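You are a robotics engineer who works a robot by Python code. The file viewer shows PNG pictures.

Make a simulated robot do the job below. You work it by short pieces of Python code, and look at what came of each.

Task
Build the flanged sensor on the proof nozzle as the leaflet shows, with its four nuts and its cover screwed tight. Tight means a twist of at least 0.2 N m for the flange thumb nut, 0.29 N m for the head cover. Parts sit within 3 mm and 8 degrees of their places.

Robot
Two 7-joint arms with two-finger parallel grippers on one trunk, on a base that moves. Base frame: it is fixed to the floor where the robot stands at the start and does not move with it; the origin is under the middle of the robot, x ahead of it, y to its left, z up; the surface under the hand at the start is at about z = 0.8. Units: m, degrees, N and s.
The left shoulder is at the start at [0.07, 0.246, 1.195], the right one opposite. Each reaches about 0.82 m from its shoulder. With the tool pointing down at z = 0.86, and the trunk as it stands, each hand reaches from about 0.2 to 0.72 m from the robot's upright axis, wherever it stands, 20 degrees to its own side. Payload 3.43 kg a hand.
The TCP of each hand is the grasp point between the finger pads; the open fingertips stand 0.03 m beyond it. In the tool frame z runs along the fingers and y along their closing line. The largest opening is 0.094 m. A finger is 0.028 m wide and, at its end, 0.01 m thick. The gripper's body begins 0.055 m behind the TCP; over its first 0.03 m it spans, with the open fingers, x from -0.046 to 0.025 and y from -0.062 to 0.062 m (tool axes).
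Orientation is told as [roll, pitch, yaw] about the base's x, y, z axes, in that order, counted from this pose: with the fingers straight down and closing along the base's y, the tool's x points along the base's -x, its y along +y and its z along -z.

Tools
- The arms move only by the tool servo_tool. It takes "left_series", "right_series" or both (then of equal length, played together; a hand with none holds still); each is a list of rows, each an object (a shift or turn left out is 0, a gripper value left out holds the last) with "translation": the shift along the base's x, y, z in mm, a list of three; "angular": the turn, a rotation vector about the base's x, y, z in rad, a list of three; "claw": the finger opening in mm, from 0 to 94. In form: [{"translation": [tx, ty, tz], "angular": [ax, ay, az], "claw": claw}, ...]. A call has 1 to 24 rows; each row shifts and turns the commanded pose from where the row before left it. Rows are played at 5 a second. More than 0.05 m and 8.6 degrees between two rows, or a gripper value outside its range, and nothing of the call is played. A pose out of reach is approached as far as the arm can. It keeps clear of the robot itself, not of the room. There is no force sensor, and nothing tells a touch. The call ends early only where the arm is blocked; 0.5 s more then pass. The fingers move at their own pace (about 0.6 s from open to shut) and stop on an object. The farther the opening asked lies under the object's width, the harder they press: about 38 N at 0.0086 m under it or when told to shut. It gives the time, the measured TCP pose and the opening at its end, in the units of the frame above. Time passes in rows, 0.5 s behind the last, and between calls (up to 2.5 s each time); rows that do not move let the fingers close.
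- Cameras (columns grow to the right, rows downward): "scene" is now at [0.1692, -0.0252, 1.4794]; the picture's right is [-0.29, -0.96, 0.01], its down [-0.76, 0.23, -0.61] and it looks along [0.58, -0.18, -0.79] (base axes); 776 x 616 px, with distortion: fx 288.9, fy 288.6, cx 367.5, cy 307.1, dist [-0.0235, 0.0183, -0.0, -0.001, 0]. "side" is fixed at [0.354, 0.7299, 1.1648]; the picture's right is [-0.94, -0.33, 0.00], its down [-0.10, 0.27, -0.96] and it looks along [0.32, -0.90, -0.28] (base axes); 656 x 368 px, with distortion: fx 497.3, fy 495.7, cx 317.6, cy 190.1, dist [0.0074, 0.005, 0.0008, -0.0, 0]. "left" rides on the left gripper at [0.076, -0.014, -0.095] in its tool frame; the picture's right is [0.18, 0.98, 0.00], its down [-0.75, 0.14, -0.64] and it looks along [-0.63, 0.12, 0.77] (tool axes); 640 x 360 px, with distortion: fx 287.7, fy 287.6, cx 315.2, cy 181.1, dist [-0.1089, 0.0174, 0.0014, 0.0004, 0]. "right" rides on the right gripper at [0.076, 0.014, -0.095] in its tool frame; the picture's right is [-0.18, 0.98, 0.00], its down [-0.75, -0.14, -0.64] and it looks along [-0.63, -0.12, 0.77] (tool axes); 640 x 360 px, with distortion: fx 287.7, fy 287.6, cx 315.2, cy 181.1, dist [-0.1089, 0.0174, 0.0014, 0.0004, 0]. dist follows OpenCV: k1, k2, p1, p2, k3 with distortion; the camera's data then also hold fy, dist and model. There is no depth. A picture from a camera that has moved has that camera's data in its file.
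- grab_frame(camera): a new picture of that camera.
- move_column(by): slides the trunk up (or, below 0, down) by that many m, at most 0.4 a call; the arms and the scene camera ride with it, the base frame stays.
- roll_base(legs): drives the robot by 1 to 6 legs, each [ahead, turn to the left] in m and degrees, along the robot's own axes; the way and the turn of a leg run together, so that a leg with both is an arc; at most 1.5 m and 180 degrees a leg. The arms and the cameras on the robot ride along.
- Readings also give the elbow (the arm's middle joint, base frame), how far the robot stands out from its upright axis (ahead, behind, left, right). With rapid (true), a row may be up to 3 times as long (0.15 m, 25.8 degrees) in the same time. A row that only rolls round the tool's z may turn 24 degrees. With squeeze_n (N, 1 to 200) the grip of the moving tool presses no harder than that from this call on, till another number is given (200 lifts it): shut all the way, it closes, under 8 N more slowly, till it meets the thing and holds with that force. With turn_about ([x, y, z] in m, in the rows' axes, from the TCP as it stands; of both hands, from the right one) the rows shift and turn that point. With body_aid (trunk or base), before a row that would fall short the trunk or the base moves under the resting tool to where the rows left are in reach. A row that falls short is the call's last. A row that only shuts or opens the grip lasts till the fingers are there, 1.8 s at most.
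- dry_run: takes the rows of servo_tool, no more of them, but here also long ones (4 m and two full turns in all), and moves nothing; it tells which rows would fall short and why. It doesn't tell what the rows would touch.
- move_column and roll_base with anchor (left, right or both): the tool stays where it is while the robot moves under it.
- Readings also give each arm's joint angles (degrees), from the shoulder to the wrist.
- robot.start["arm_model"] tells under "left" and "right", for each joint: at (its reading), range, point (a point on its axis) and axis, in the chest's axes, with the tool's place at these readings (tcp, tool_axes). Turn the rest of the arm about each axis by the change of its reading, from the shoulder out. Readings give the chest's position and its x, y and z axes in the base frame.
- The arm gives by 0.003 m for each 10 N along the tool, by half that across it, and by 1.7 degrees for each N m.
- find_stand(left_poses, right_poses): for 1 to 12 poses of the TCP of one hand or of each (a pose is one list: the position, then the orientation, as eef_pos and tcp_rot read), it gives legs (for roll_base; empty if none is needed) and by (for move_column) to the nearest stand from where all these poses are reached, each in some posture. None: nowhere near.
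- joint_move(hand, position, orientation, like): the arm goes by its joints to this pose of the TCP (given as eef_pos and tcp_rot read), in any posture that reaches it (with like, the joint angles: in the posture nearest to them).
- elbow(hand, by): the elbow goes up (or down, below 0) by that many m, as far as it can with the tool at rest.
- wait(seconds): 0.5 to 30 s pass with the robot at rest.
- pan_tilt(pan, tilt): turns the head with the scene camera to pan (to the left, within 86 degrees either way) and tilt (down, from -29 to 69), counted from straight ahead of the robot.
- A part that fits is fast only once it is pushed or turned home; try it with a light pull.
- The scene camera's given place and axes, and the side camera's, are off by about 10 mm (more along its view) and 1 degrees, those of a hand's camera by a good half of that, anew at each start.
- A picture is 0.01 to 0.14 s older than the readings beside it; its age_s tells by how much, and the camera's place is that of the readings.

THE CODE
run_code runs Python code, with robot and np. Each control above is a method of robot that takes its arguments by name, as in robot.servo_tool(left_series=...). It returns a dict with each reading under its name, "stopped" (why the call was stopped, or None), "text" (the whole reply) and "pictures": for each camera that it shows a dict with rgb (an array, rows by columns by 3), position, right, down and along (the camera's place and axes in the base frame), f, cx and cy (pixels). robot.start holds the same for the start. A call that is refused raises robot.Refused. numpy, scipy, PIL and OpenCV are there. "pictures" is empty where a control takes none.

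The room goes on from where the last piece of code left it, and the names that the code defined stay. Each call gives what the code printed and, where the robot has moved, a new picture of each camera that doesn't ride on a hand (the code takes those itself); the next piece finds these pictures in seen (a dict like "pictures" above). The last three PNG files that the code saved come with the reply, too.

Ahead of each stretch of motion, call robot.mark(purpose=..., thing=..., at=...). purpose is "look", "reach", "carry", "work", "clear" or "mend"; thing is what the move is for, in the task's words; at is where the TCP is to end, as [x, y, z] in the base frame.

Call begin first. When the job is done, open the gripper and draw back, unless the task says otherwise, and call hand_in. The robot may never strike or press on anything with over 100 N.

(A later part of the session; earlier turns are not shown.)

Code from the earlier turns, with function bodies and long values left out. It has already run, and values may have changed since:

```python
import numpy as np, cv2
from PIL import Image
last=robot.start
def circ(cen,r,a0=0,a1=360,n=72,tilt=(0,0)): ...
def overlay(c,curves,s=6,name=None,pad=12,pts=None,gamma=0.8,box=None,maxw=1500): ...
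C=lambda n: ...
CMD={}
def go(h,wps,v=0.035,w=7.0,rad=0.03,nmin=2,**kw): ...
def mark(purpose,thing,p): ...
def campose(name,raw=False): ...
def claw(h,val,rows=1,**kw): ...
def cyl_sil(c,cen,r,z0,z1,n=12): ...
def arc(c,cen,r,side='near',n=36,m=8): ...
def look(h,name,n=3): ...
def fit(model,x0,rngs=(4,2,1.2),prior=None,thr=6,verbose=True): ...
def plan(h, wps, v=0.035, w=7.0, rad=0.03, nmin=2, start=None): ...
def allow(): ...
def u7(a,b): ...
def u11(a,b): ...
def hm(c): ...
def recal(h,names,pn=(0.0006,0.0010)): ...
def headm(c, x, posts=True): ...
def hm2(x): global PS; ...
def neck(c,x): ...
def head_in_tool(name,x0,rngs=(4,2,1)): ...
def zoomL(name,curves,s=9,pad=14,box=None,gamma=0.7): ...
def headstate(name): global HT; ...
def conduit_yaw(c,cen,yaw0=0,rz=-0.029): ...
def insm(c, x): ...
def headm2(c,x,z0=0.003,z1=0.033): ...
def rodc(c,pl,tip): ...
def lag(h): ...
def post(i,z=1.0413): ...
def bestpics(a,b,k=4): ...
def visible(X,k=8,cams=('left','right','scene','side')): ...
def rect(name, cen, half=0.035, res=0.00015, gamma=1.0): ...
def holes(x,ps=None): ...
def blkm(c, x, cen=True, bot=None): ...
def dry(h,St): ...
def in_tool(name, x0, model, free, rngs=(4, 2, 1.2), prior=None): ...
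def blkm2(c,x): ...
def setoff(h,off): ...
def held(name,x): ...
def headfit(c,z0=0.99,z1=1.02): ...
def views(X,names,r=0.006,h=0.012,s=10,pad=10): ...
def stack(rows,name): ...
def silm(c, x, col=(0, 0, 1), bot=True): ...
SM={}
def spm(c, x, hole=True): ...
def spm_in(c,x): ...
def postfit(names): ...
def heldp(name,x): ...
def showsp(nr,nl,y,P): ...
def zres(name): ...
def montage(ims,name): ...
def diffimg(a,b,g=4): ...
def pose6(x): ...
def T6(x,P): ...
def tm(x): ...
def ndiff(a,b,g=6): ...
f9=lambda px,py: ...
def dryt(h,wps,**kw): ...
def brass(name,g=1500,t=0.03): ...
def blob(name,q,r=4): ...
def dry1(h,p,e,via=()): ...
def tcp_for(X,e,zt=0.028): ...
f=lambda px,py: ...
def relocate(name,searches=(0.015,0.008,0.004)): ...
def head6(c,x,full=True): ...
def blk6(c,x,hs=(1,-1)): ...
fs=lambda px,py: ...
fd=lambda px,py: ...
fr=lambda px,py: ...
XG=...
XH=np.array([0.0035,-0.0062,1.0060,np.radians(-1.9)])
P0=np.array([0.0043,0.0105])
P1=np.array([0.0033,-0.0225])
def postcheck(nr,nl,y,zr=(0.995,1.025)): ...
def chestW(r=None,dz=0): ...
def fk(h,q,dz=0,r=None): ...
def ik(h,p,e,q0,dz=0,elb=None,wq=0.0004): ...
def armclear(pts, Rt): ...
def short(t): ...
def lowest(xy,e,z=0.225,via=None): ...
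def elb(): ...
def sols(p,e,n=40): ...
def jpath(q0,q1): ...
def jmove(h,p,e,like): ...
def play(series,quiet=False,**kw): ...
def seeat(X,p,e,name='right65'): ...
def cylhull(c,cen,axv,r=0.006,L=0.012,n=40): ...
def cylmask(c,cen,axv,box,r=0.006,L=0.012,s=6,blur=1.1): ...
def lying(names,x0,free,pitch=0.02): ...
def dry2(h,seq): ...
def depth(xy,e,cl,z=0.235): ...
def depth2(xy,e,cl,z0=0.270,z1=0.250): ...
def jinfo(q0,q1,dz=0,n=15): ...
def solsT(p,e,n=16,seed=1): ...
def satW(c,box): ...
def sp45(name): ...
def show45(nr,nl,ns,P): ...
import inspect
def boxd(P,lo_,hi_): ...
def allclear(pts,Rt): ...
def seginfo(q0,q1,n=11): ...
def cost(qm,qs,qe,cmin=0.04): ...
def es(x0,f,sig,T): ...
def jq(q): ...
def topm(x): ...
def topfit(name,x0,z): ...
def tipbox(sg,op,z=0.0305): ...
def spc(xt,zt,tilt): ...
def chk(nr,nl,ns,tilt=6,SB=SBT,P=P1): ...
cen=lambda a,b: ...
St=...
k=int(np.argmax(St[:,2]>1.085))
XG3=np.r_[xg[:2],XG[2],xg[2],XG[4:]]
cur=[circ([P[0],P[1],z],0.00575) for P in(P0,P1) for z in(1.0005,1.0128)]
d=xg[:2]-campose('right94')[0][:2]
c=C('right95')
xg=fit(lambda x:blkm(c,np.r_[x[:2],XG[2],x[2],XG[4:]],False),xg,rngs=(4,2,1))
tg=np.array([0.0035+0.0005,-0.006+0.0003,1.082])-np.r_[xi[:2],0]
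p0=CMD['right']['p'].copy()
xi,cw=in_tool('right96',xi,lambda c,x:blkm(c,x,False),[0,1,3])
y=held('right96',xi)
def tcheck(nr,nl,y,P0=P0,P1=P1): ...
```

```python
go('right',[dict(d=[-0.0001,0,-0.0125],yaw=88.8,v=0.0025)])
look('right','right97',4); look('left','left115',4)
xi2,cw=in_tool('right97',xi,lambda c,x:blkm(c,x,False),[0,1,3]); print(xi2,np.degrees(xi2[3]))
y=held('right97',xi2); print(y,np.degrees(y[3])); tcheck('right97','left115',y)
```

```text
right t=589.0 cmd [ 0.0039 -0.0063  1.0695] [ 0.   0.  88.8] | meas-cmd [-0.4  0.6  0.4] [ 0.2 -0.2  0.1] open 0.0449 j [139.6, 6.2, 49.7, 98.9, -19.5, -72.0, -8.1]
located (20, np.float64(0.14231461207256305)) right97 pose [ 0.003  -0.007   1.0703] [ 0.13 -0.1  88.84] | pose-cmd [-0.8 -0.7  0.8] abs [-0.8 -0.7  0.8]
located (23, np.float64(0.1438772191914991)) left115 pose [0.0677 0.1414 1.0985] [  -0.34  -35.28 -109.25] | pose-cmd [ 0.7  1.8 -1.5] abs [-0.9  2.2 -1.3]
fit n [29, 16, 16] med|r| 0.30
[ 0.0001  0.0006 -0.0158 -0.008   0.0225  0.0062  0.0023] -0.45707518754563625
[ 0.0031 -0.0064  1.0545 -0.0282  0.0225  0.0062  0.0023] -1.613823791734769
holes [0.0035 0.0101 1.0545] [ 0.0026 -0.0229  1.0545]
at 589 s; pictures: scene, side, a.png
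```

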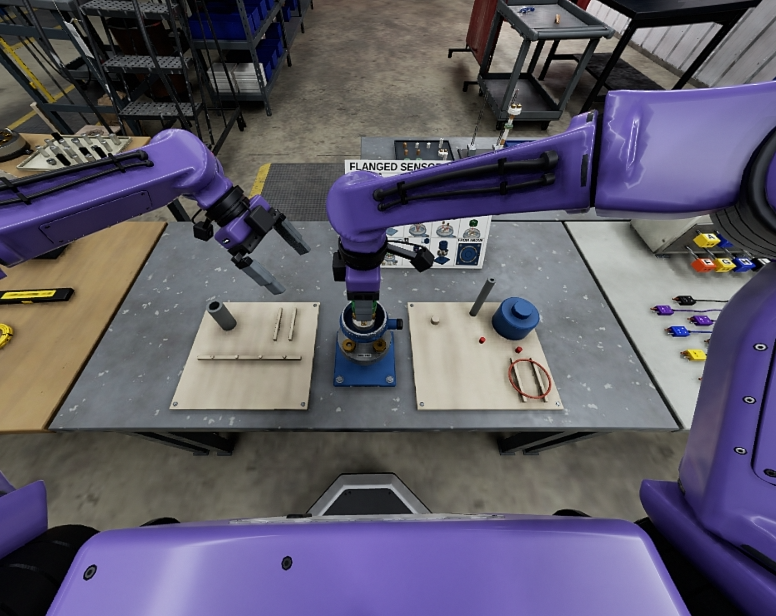

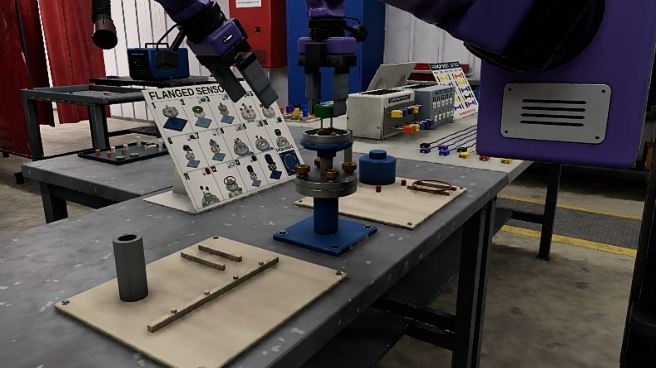

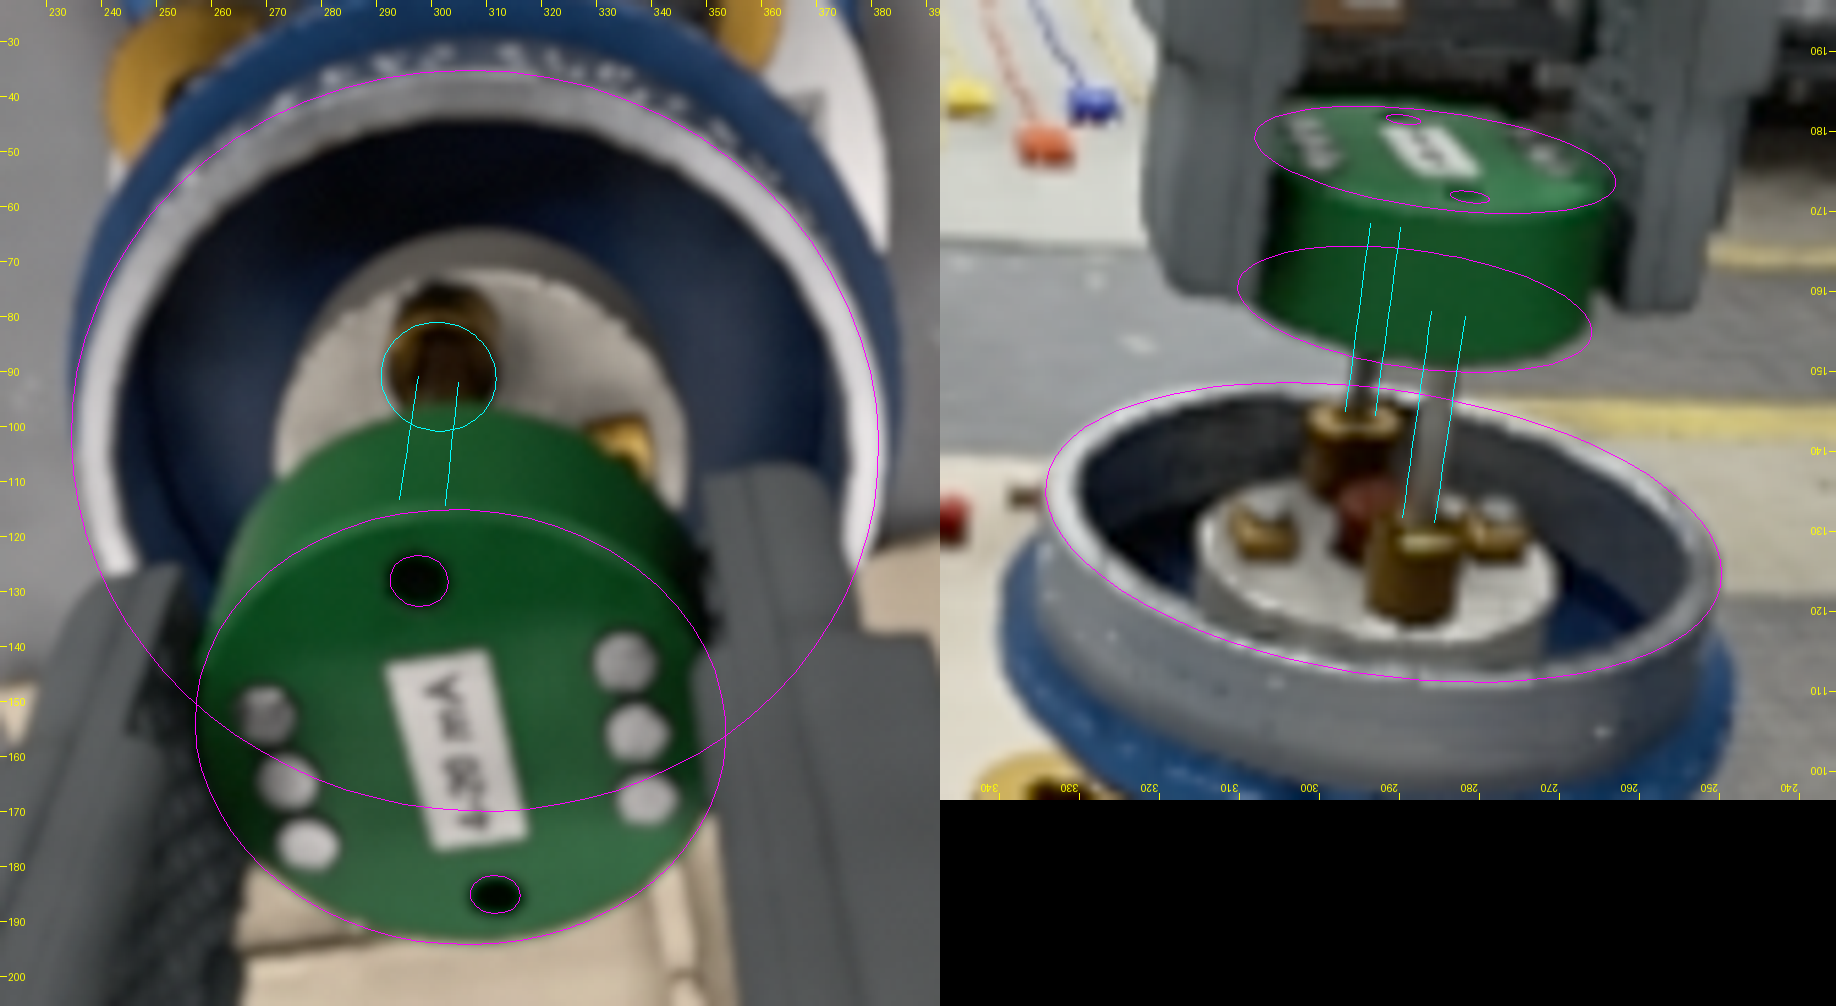

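```python
go('right',[dict(d=[0.0002,0.0002,-0.019],v=0.005),dict(d=[0,0,-0.0045],v=0.002)])
look('right','right98',4); look('left','left116',4)
xi2,cw=in_tool('right98',xi,lambda c,x:blkm(c,x,False)[:1],[0,1]); print(xi2,np.degrees(xi2[3]))
y=held('right98',xi2); print(y,np.degrees(y[3])); tcheck('right98','left116',y)
```

```text
right t=591.2 cmd [ 0.0041 -0.0061  1.046 ] [ 0.   0.  88.8] | meas-cmd [-0.9  0.   2. ] [0. 0. 0.] open 0.0449 j [137.8, 4.8, 48.3, 99.4, -21.9, -68.5, -8.4]
located (21, np.float64(0.16032093211755655)) right98 pose [ 0.0031 -0.007   1.0477] [ 0.03  0.08 88.85] | pose-cmd [-1.  -0.9  1.7] abs [-1.  -0.9  1.7]
located (21, np.float64(0.13705966713402987)) left116 pose [0.0673 0.1411 1.0988] [  -0.31  -35.24 -109.28] | pose-cmd [ 0.2  1.5 -1.2] abs [-1.4  1.9 -1. ]
fit n [29] med|r| 0.31
[-0.0003  0.0004 -0.0158 -0.0078  0.0225  0.0062  0.0023] -0.44418005340031746
[ 0.0028 -0.0066  1.0319 -0.0278  0.0225  0.0062  0.0023] -1.5925247248669774
holes [0.0033 0.0099 1.0319] [ 0.0023 -0.0231  1.0319]
at 591 s; pictures: scene, side, a.png
```

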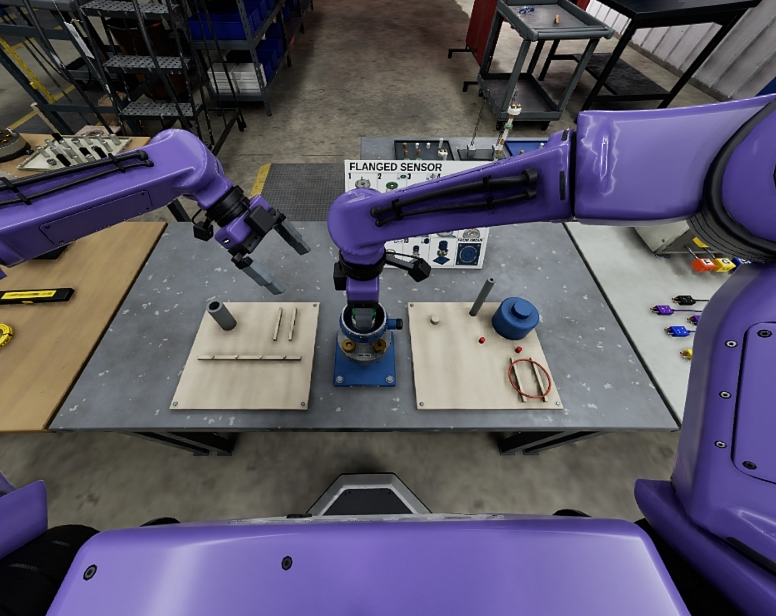

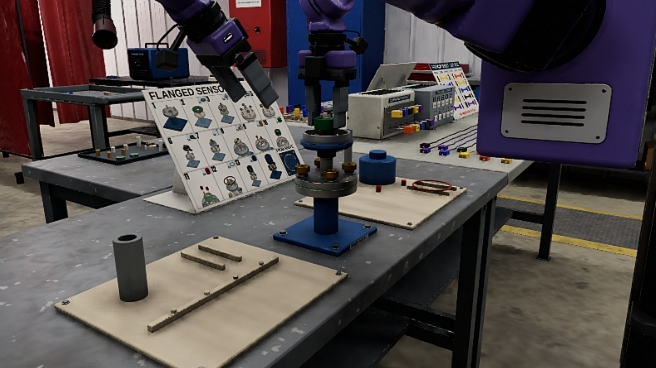

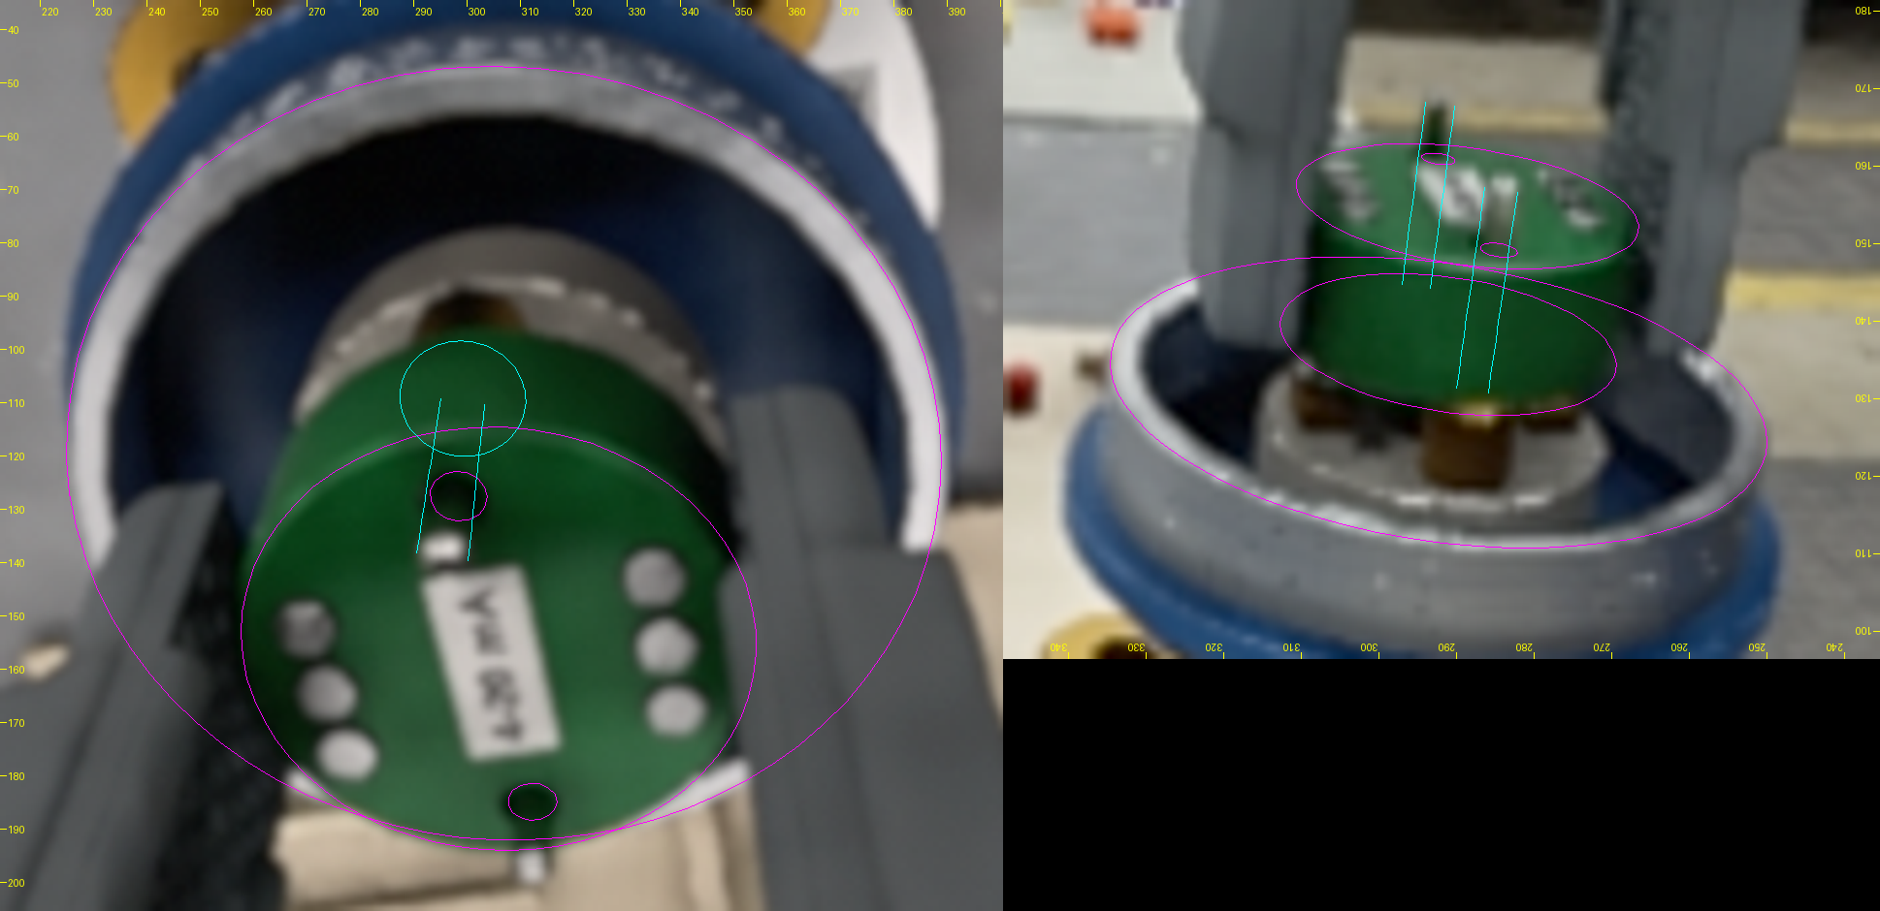

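```python
mark('clear','transmitter',[0.004,-0.006,1.085])
claw('right',54,rows=2)
if abs(last['right_opening']-0.054)>0.0012: raise RuntimeError('opening')
cap0=np.array(SM['cap0'][:2]); print(SM['cap0'],SM['cap1'])
p0=CMD['right']['p'].copy()
St=plan('right',[dict(p=[p0[0],p0[1],1.095],v=0.014,rad=0.012),dict(p=[0.02,-0.26,1.07],yaw=88,claw=22,rad=0.09),dict(p=[cap0[0]+0.0006,cap0[1]+0.0008,0.876],claw=22)])
mark('reach','red cap',[cap0[0],cap0[1],0.841])
play({'right':St})
look('right','right99',4); look('left','left117',4)
c=C('right99'); xc=fit(lambda x:silm(c,[x[0],x[1],0.8066,x[2],x[3]],col=(0,1,0)),[cap0[0],cap0[1],0.013,0.006],rngs=(4,2,1)); print(xc)
cur=[circ([xc[0],xc[1],z],xc[3]) for z in(0.8066,0.8066+xc[2])]
yT=np.r_[0.0033,-0.0062,1.032,np.radians(-1.6),XG[4:]]
montage([overlay(c,cur,12,pad=15),zoomL('left117',[circ(XH[:3],0.0439),circ(yT[:3],0.022),circ(yT[:3]-[0,0,0.0197],0.022)],s=8,pad=14)],'a.png')
```

```text
right t=592.1 cmd [ 0.0041 -0.0061  1.046 ] [ 0.   0.  88.8] | meas-cmd [-0.9  1.5  0.4] [0.2 0.1 0.1] open 0.054 j [137.8, 4.7, 48.2, 99.4, -22.0, -68.4, -8.4]
[ 0.0438 -0.311   0.8075  0.0127  0.0061] [ 0.0155 -0.3989  0.8071  0.0128  0.0056]
right t=596.3 cmd [ 0.0444 -0.3102  0.876 ] [ 0.  0. 88.] | meas-cmd [ 1.   1.4 -1.1] [ 0.2  0.  -0.2] open 0.0222 j [123.1, 42.4, 24.5, 102.6, -55.9, -53.6, -35.2]
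located (2, np.float64(0.3701895331491989)) right99 pose [ 0.0446 -0.3092  0.8752] [ 0.23 -0.09 87.85] | pose-cmd [ 0.2  0.9 -0.8] abs [ 0.2  0.9 -0.8]
located (19, np.float64(0.12780869672192857)) left117 pose [0.0677 0.1413 1.0985] [  -0.32  -35.26 -109.24] | pose-cmd [ 0.7  1.7 -1.5] abs [-0.9  2.1 -1.3]
fit n [16, 8, 8, 16] med|r| 0.03
[ 0.0438 -0.3111  0.0128  0.0061]
at 596 s; pictures: scene, side, a.png
```

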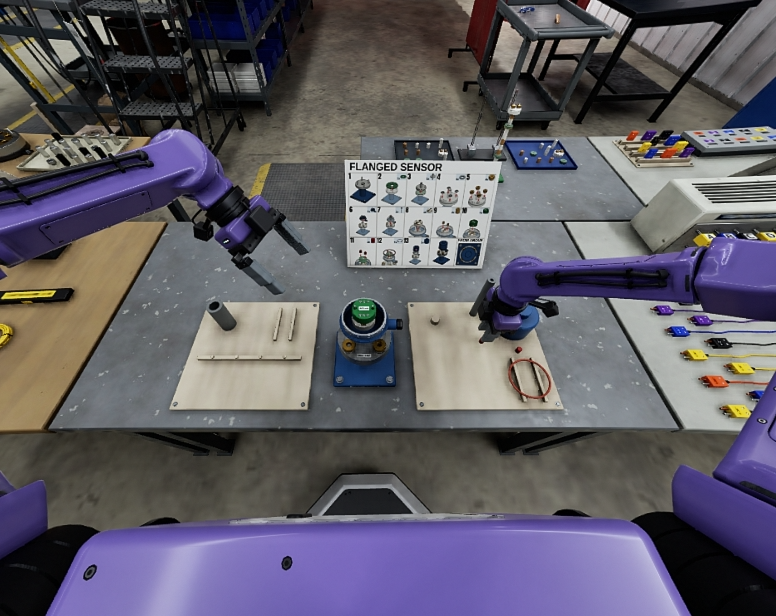

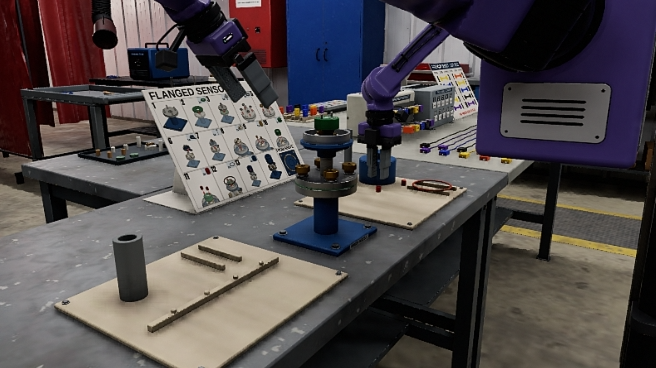

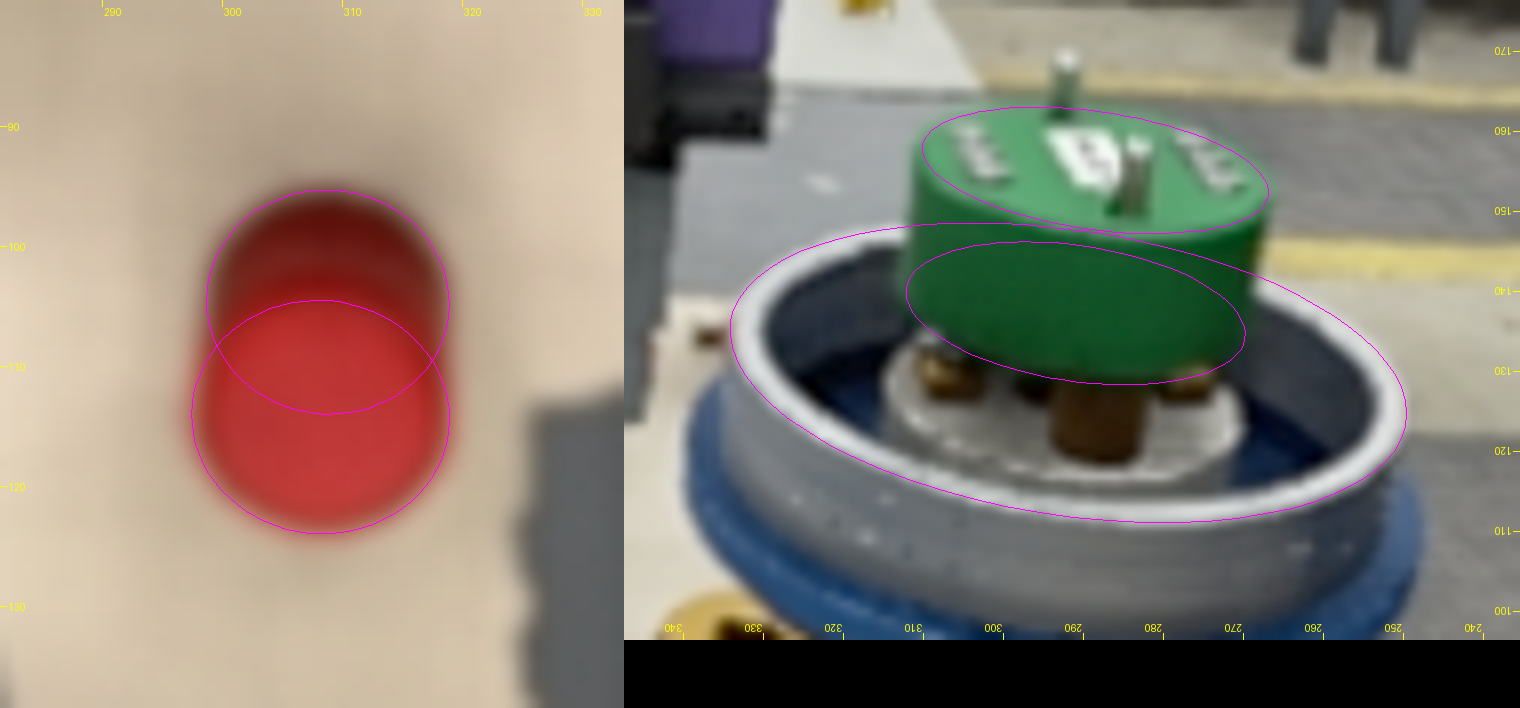

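```python
go('right',[dict(p=[0.0437,-0.3118,0.8412],claw=19)],v=0.011)
look('right','right100',3); c=C('right100')
xc=fit(lambda x:silm(c,[x[0],x[1],0.8068,0.0128,0.0061],col=(0,1,0)),[0.0438,-0.3111],rngs=(4,2,1)); print(xc)
d=xc[:2]-campose('right100')[0][:2]; print(d*1e3)
overlay(c,[circ([xc[0],xc[1],z],0.0061) for z in(0.8068,0.8196)],10,pad=25).save('a.png')
if np.abs(d).max()>0.0018: raise RuntimeError('off')
claw('right',0,rows=3,squeeze_n=38)
look('right','right101',4); c=C('right101')
montage([Image.open('a.png'),overlay(c,[circ([xc[0],xc[1],z],0.0061) for z in(0.8068,0.8196)],10,pad=25)],'a.png')
```

```text
right t=597.9 cmd [ 0.0437 -0.3118  0.8412] [ 0.  0. 88.] | meas-cmd [-2.   0.2  0.4] [ 0.1 -0.1 -0.2] open 0.0194 j [118.1, 40.7, 23.9, 100.3, -58.7, -48.4, -36.1]
located (1, np.float64(0.4888269210561078)) right100 pose [ 0.0417 -0.3122  0.841 ] [ 0.16 -0.1  87.87] | pose-cmd [-2.  -0.4 -0.2] abs [-2.  -0.4 -0.2]
fit n [16, 8, 0, 16] med|r| 0.11
[ 0.0434 -0.3113]
[1.6802 0.8489]
right t=598.9 cmd [ 0.0437 -0.3118  0.8412] [ 0.  0. 88.] | meas-cmd [-1.5 -0.2  0.2] [ 0.3  0.  -0.1] open 0.012 j [117.9, 40.6, 24.0, 100.1, -58.5, -48.6, -36.2]
located (1, np.float64(0.34216679054308186)) right101 pose [ 0.0431 -0.3117  0.8397] [ 0.12  0.05 87.9 ] | pose-cmd [-0.6  0.1 -1.5] abs [-0.6  0.1 -1.5]
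at 599 s; pictures: scene, side, a.png
```

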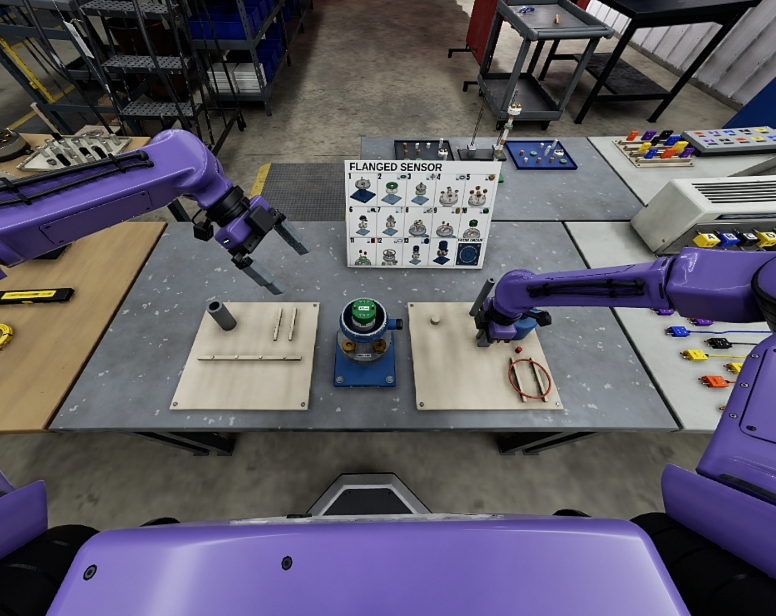

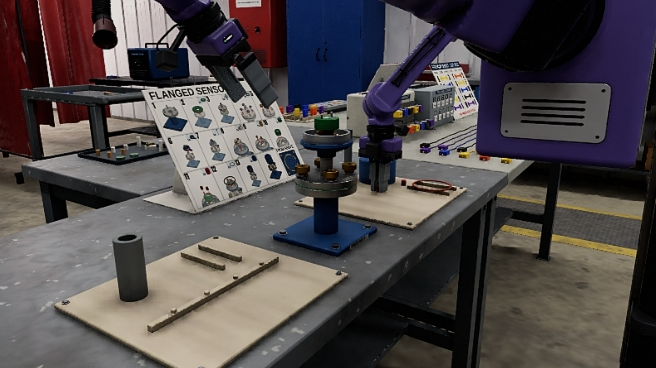

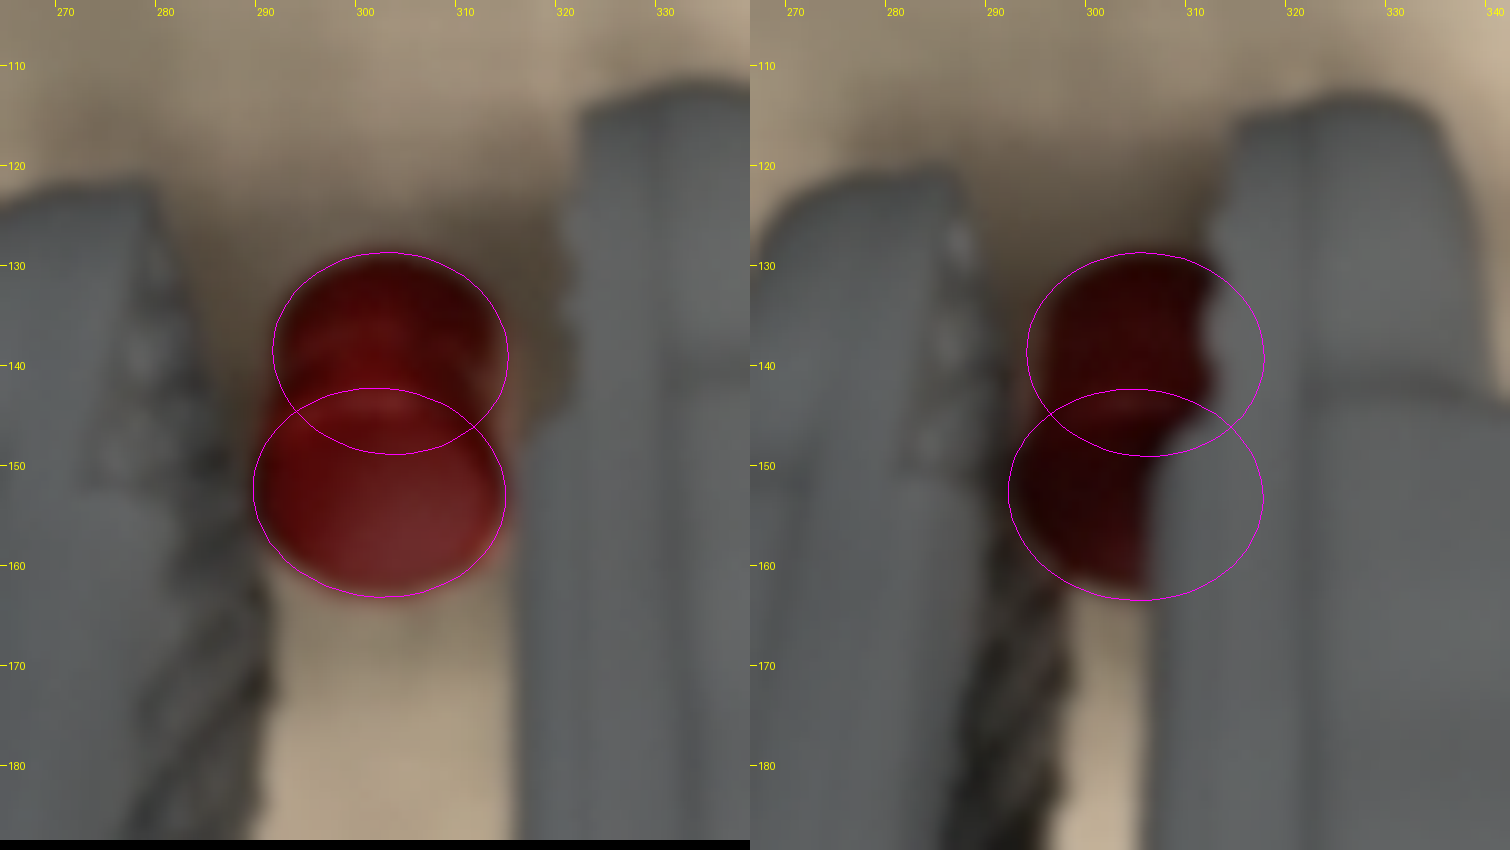

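```python
def capin(name,x0=(0,0.0005,-0.0335)):
    def m(c,x):
        return [(c,arc(c,[x[0],x[1],x[2]],0.0061,'near',n=16,m=35),dict()),(c,circ([x[0],x[1],x[2]+0.0128],0.0061,a0=50,a1=88,n=8),dict())]
    return in_tool(name,x0,m,[1],rngs=(2,1))[0]
xc0=capin('right101'); print(xc0)
P0=np.array([0.0038,0.0103]); P1=np.array([0.0030,-0.0227])
tg=np.r_[P0+[0.0006,0.0004]-xc0[:2],1.0795]
mark('carry','red cap',[P0[0],P0[1],1.0655])
p0=CMD['right']['p'].copy()
go('right',[dict(p=p0+[0,0,0.06],v=0.02),dict(p=[0.02,-0.22,1.095],rad=0.09),dict(p=tg+[0,0,0.018],rad=0.015),dict(p=tg,v=0.01)])
def capchk(nr,nl,P,xc):
    y=heldp(nr,xc); print('cap bottom',y,'post',P); c=C(nr); cl=C(nl)
    cur=[circ(y,0.0061),circ(y+[0,0,0.0128],0.0061)]
    i1=overlay(c,cur+[(k,(0,255,255)) for k in cyl_sil(c,P,0.002,1.032,1.04)+[circ(np.r_[P,1.032],0.0023)]],10,pad=22,gamma=0.65)
    i2=zoomL(nl,cur+[(k,(0,255,255)) for k in cyl_sil(cl,P,0.002,1.032,1.04)+[circ(np.r_[P,1.032],0.0061)]],s=16,pad=14,gamma=0.65)
    montage([i1,i2],'a.png'); return y
look('right','right102',4); look('left','left118',5); print(capin('right102'))
capchk('right102','left118',P0,xc0)
```

```text
fit n [14, 7] med|r| 0.04
[ 0.      0.0007 -0.0335]
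right t=604.1 cmd [0.0044 0.01   1.0795] [ 0.  0. 88.] | meas-cmd [-0.5 -0.2  1. ] [ 0.1  0.1 -0.2] open 0.012 j [140.2, 3.3, 50.4, 95.9, -16.6, -73.7, -6.9]
located (32, np.float64(0.20530636232157018)) right102 pose [0.0041 0.0089 1.08  ] [-0.02  0.16 87.92] | pose-cmd [-0.3 -1.2  0.5] abs [-0.3 -1.2  0.5]
located (22, np.float64(0.16177462360745531)) left118 pose [0.0677 0.1414 1.0985] [  -0.35  -35.27 -109.24] | pose-cmd [ 0.7  1.7 -1.5] abs [-0.9  2.1 -1.3]
fit n [12, 7] med|r| 0.16
[ 0.      0.0006 -0.0335]
cap bottom [0.0041 0.0094 1.0465] post [0.0038 0.0103]
at 604 s; pictures: scene, side, a.png
```

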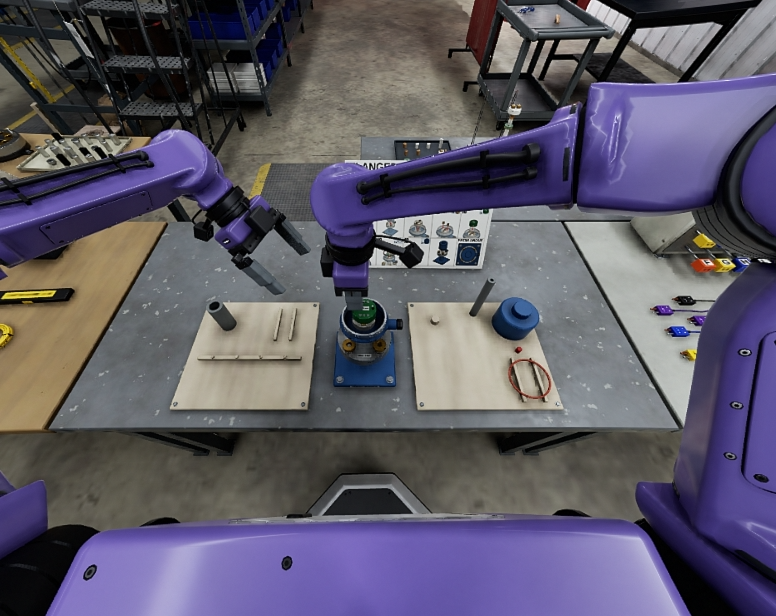

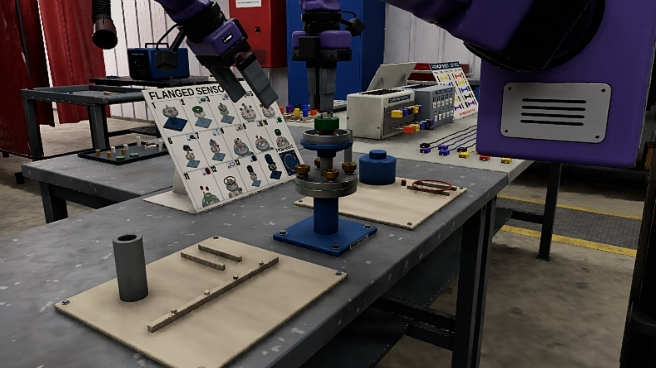

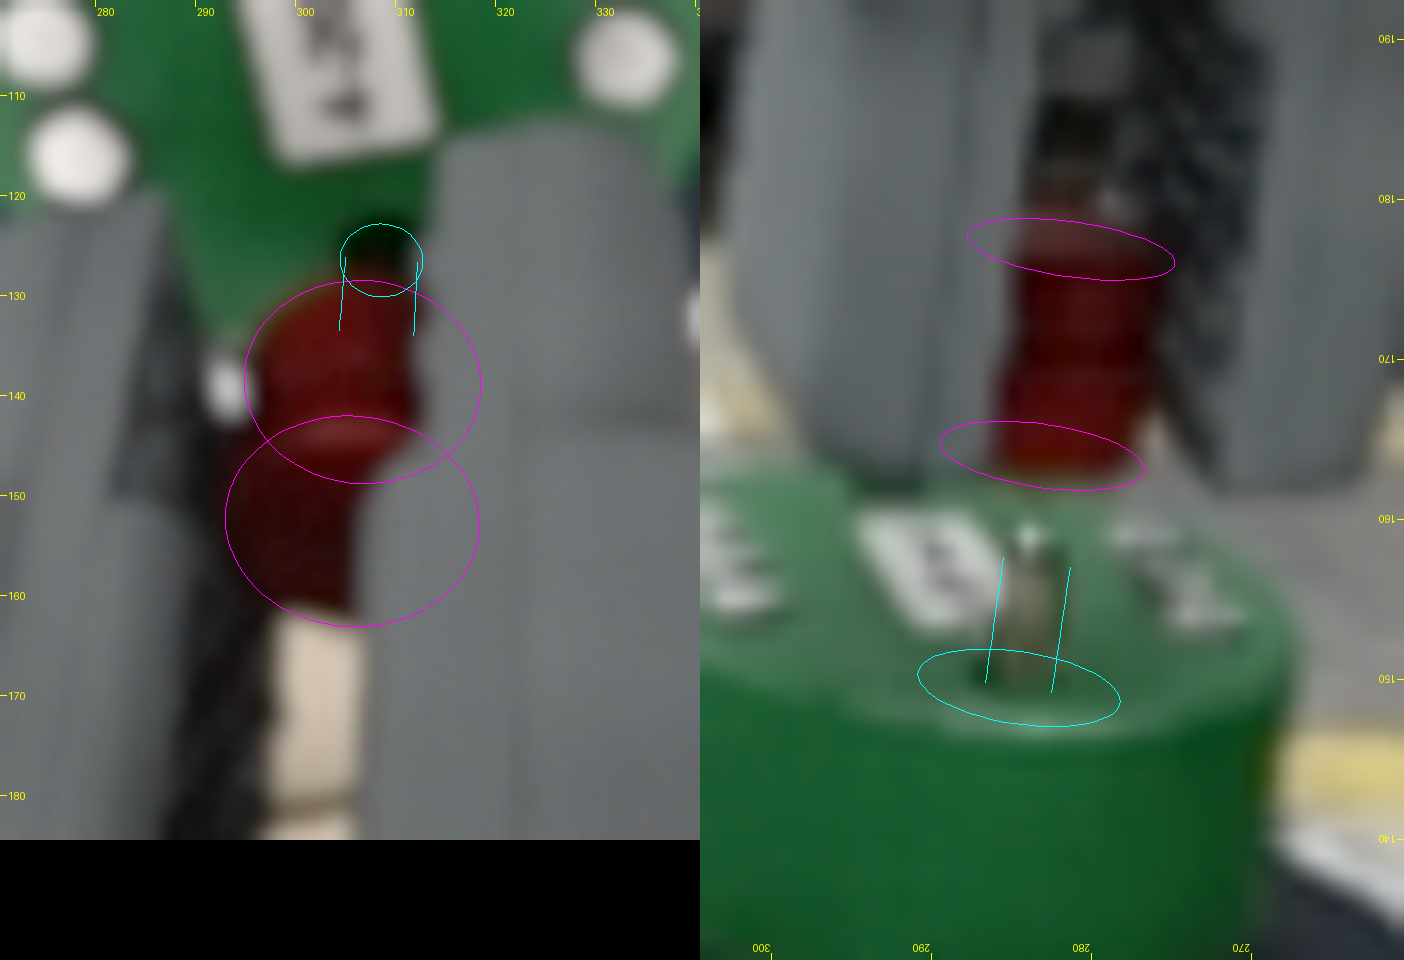

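```python
mark('work','red cap',[P0[0],P0[1],1.0655])
go('right',[dict(d=[-0.0002,0.0006,-0.003],v=0.003),dict(d=[0,0,-0.008],v=0.0025)])
look('right','right103',4); look('left','left119',5); print(capin('right103'))
capchk('right103','left119',P0,xc0)
```

```text
right t=605.7 cmd [0.0042 0.0106 1.0685] [ 0.  0. 88.] | meas-cmd [ 0.3 -0.7  0.5] [ 0.1  0.2 -0.1] open 0.012 j [139.5, 2.7, 49.8, 96.4, -17.7, -71.9, -7.1]
located (33, np.float64(0.21443843383148026)) right103 pose [0.0033 0.0095 1.0695] [-0.03  0.25 87.92] | pose-cmd [-0.9 -1.1  1. ] abs [-0.9 -1.1  1. ]
located (21, np.float64(0.15491387768416534)) left119 pose [0.0679 0.1414 1.0984] [  -0.36  -35.28 -109.25] | pose-cmd [ 0.9  1.7 -1.6] abs [-0.7  2.1 -1.4]
fit n [3, 7] med|r| 0.39
[ 0.      0.0009 -0.0335]
cap bottom [0.0034 0.0101 1.036 ] post [0.0038 0.0103]
at 606 s; pictures: scene, side, a.png
```

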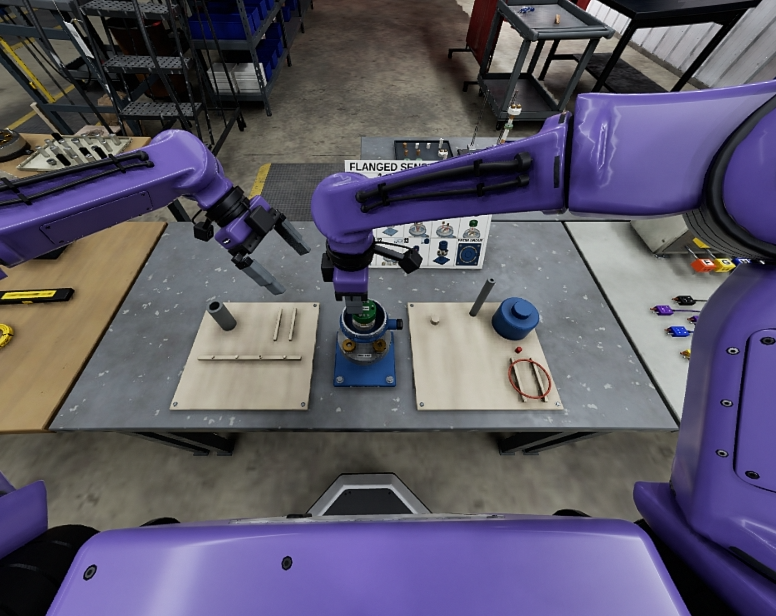

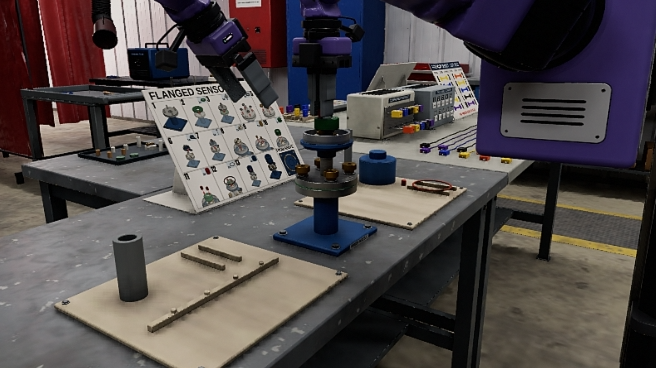

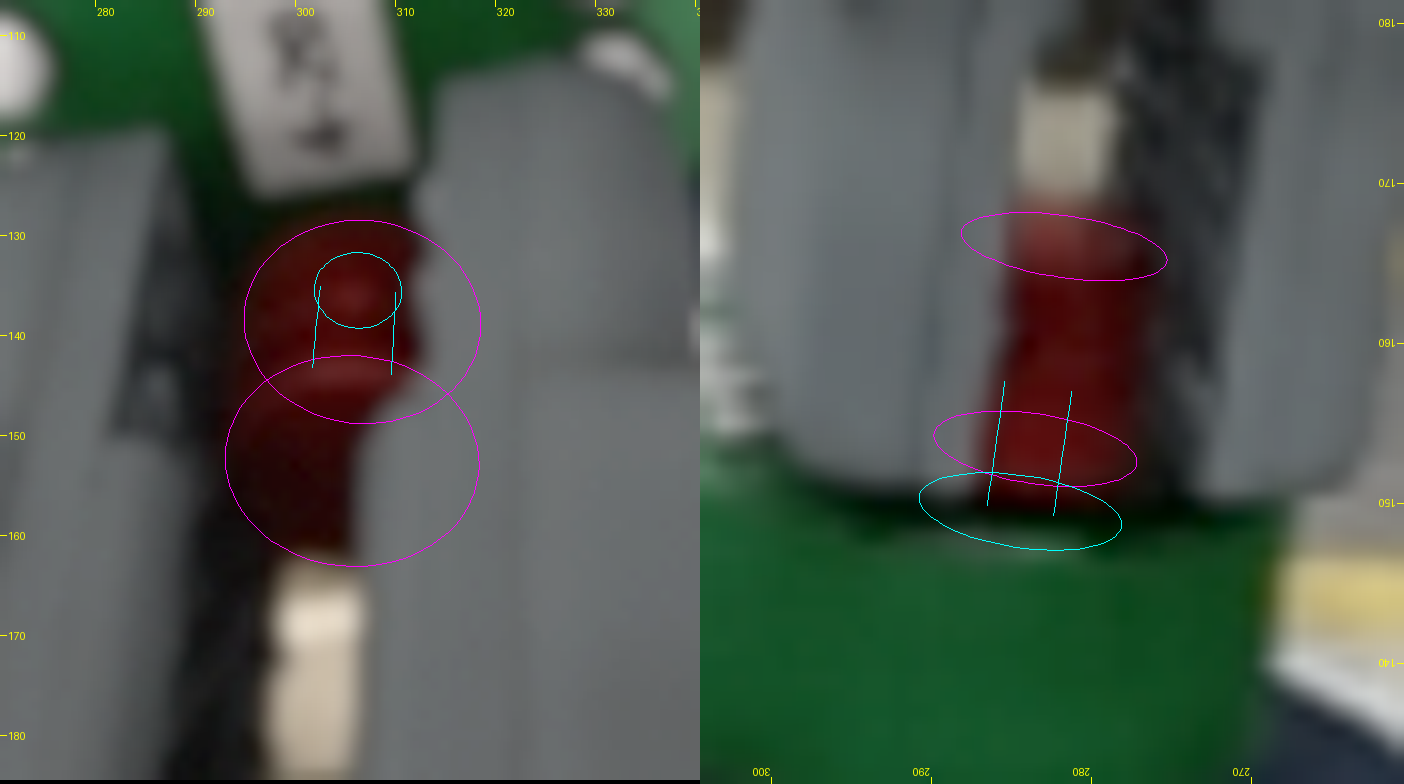

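```python
go('right',[dict(d=[0.0002,0.0001,-0.0105],v=0.0025)])
look('right','right104',4); look('left','left120',5); print(capin('right104'))
capchk('right104','left120',P0,xc0)
```

```text
right t=607.1 cmd [0.0044 0.0107 1.058 ] [ 0.  0. 88.] | meas-cmd [-2.   0.5  8.3] [-0.4 -0.1  0. ] open 0.012 j [139.2, 2.4, 49.5, 96.4, -18.2, -71.0, -7.2]
located (31, np.float64(0.17595671569198487)) right104 pose [0.0027 0.0098 1.0669] [-0.37  0.06 87.88] | pose-cmd [-1.7 -1.   8.9] abs [-1.7 -1.   8.9]
located (14, np.float64(0.11759046545038276)) left120 pose [0.0662 0.1407 1.0989] [  -0.23  -35.21 -109.35] | pose-cmd [-0.8  1.1 -1.1] abs [-2.4  1.5 -0.9]
fit n [3, 7] med|r| 0.36
[ 0.      0.0006 -0.0335]
cap bottom [0.003  0.0104 1.0334] post [0.0038 0.0103]
at 607 s; pictures: scene, side, a.png
```

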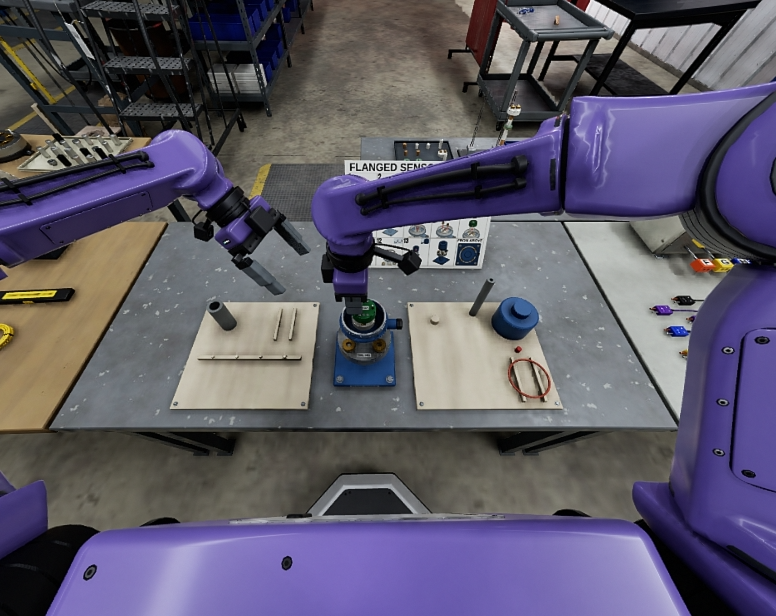

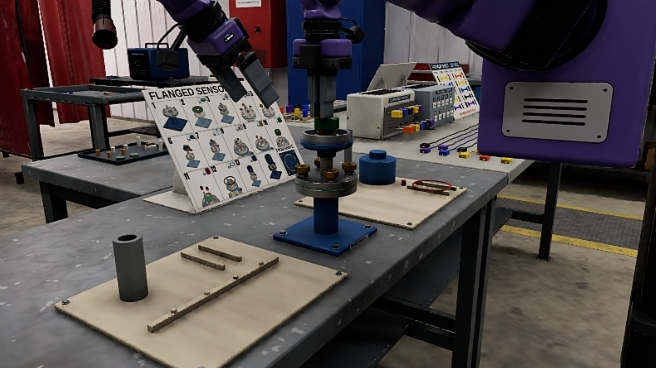

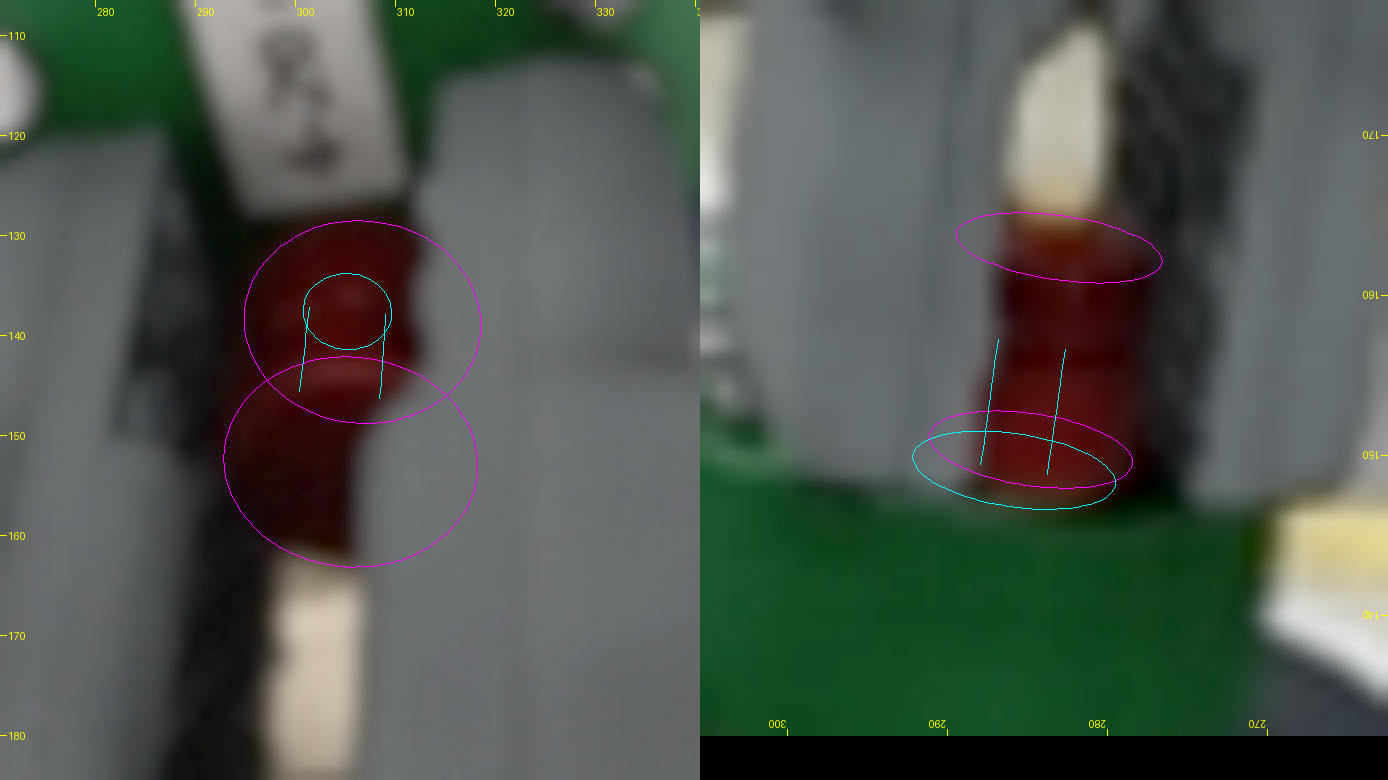

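```python
go('right',[dict(d=[-0.0002,0,0.0108],v=0.004)])
look('right','right105',5); look('left','left121',5); print(capin('right105'))
capchk('right105','left121',P0,xc0)
montage([Image.open('a.png')],'a.png')
```

```text
right t=608.5 cmd [0.0042 0.0107 1.0688] [ 0.  0. 88.] | meas-cmd [-1.6  0.5 -2.5] [ 0.1  0.2 -0.1] open 0.012 j [139.4, 2.5, 49.6, 96.4, -17.7, -71.5, -7.2]
located (32, np.float64(0.2212193907598519)) right105 pose [0.003  0.0096 1.0667] [ 0.06  0.16 87.95] | pose-cmd [-1.2 -1.1 -2.1] abs [-1.2 -1.1 -2.1]
located (25, np.float64(0.17002161292102191)) left121 pose [0.0673 0.1412 1.0987] [  -0.29  -35.2  -109.23] | pose-cmd [ 0.3  1.6 -1.3] abs [-1.3  2.  -1.1]
fit n [3, 7] med|r| 0.14
[ 0.      0.0004 -0.0335]
cap bottom [0.003  0.0102 1.0332] post [0.0038 0.0103]
at 608 s; pictures: scene, side, a.png
```

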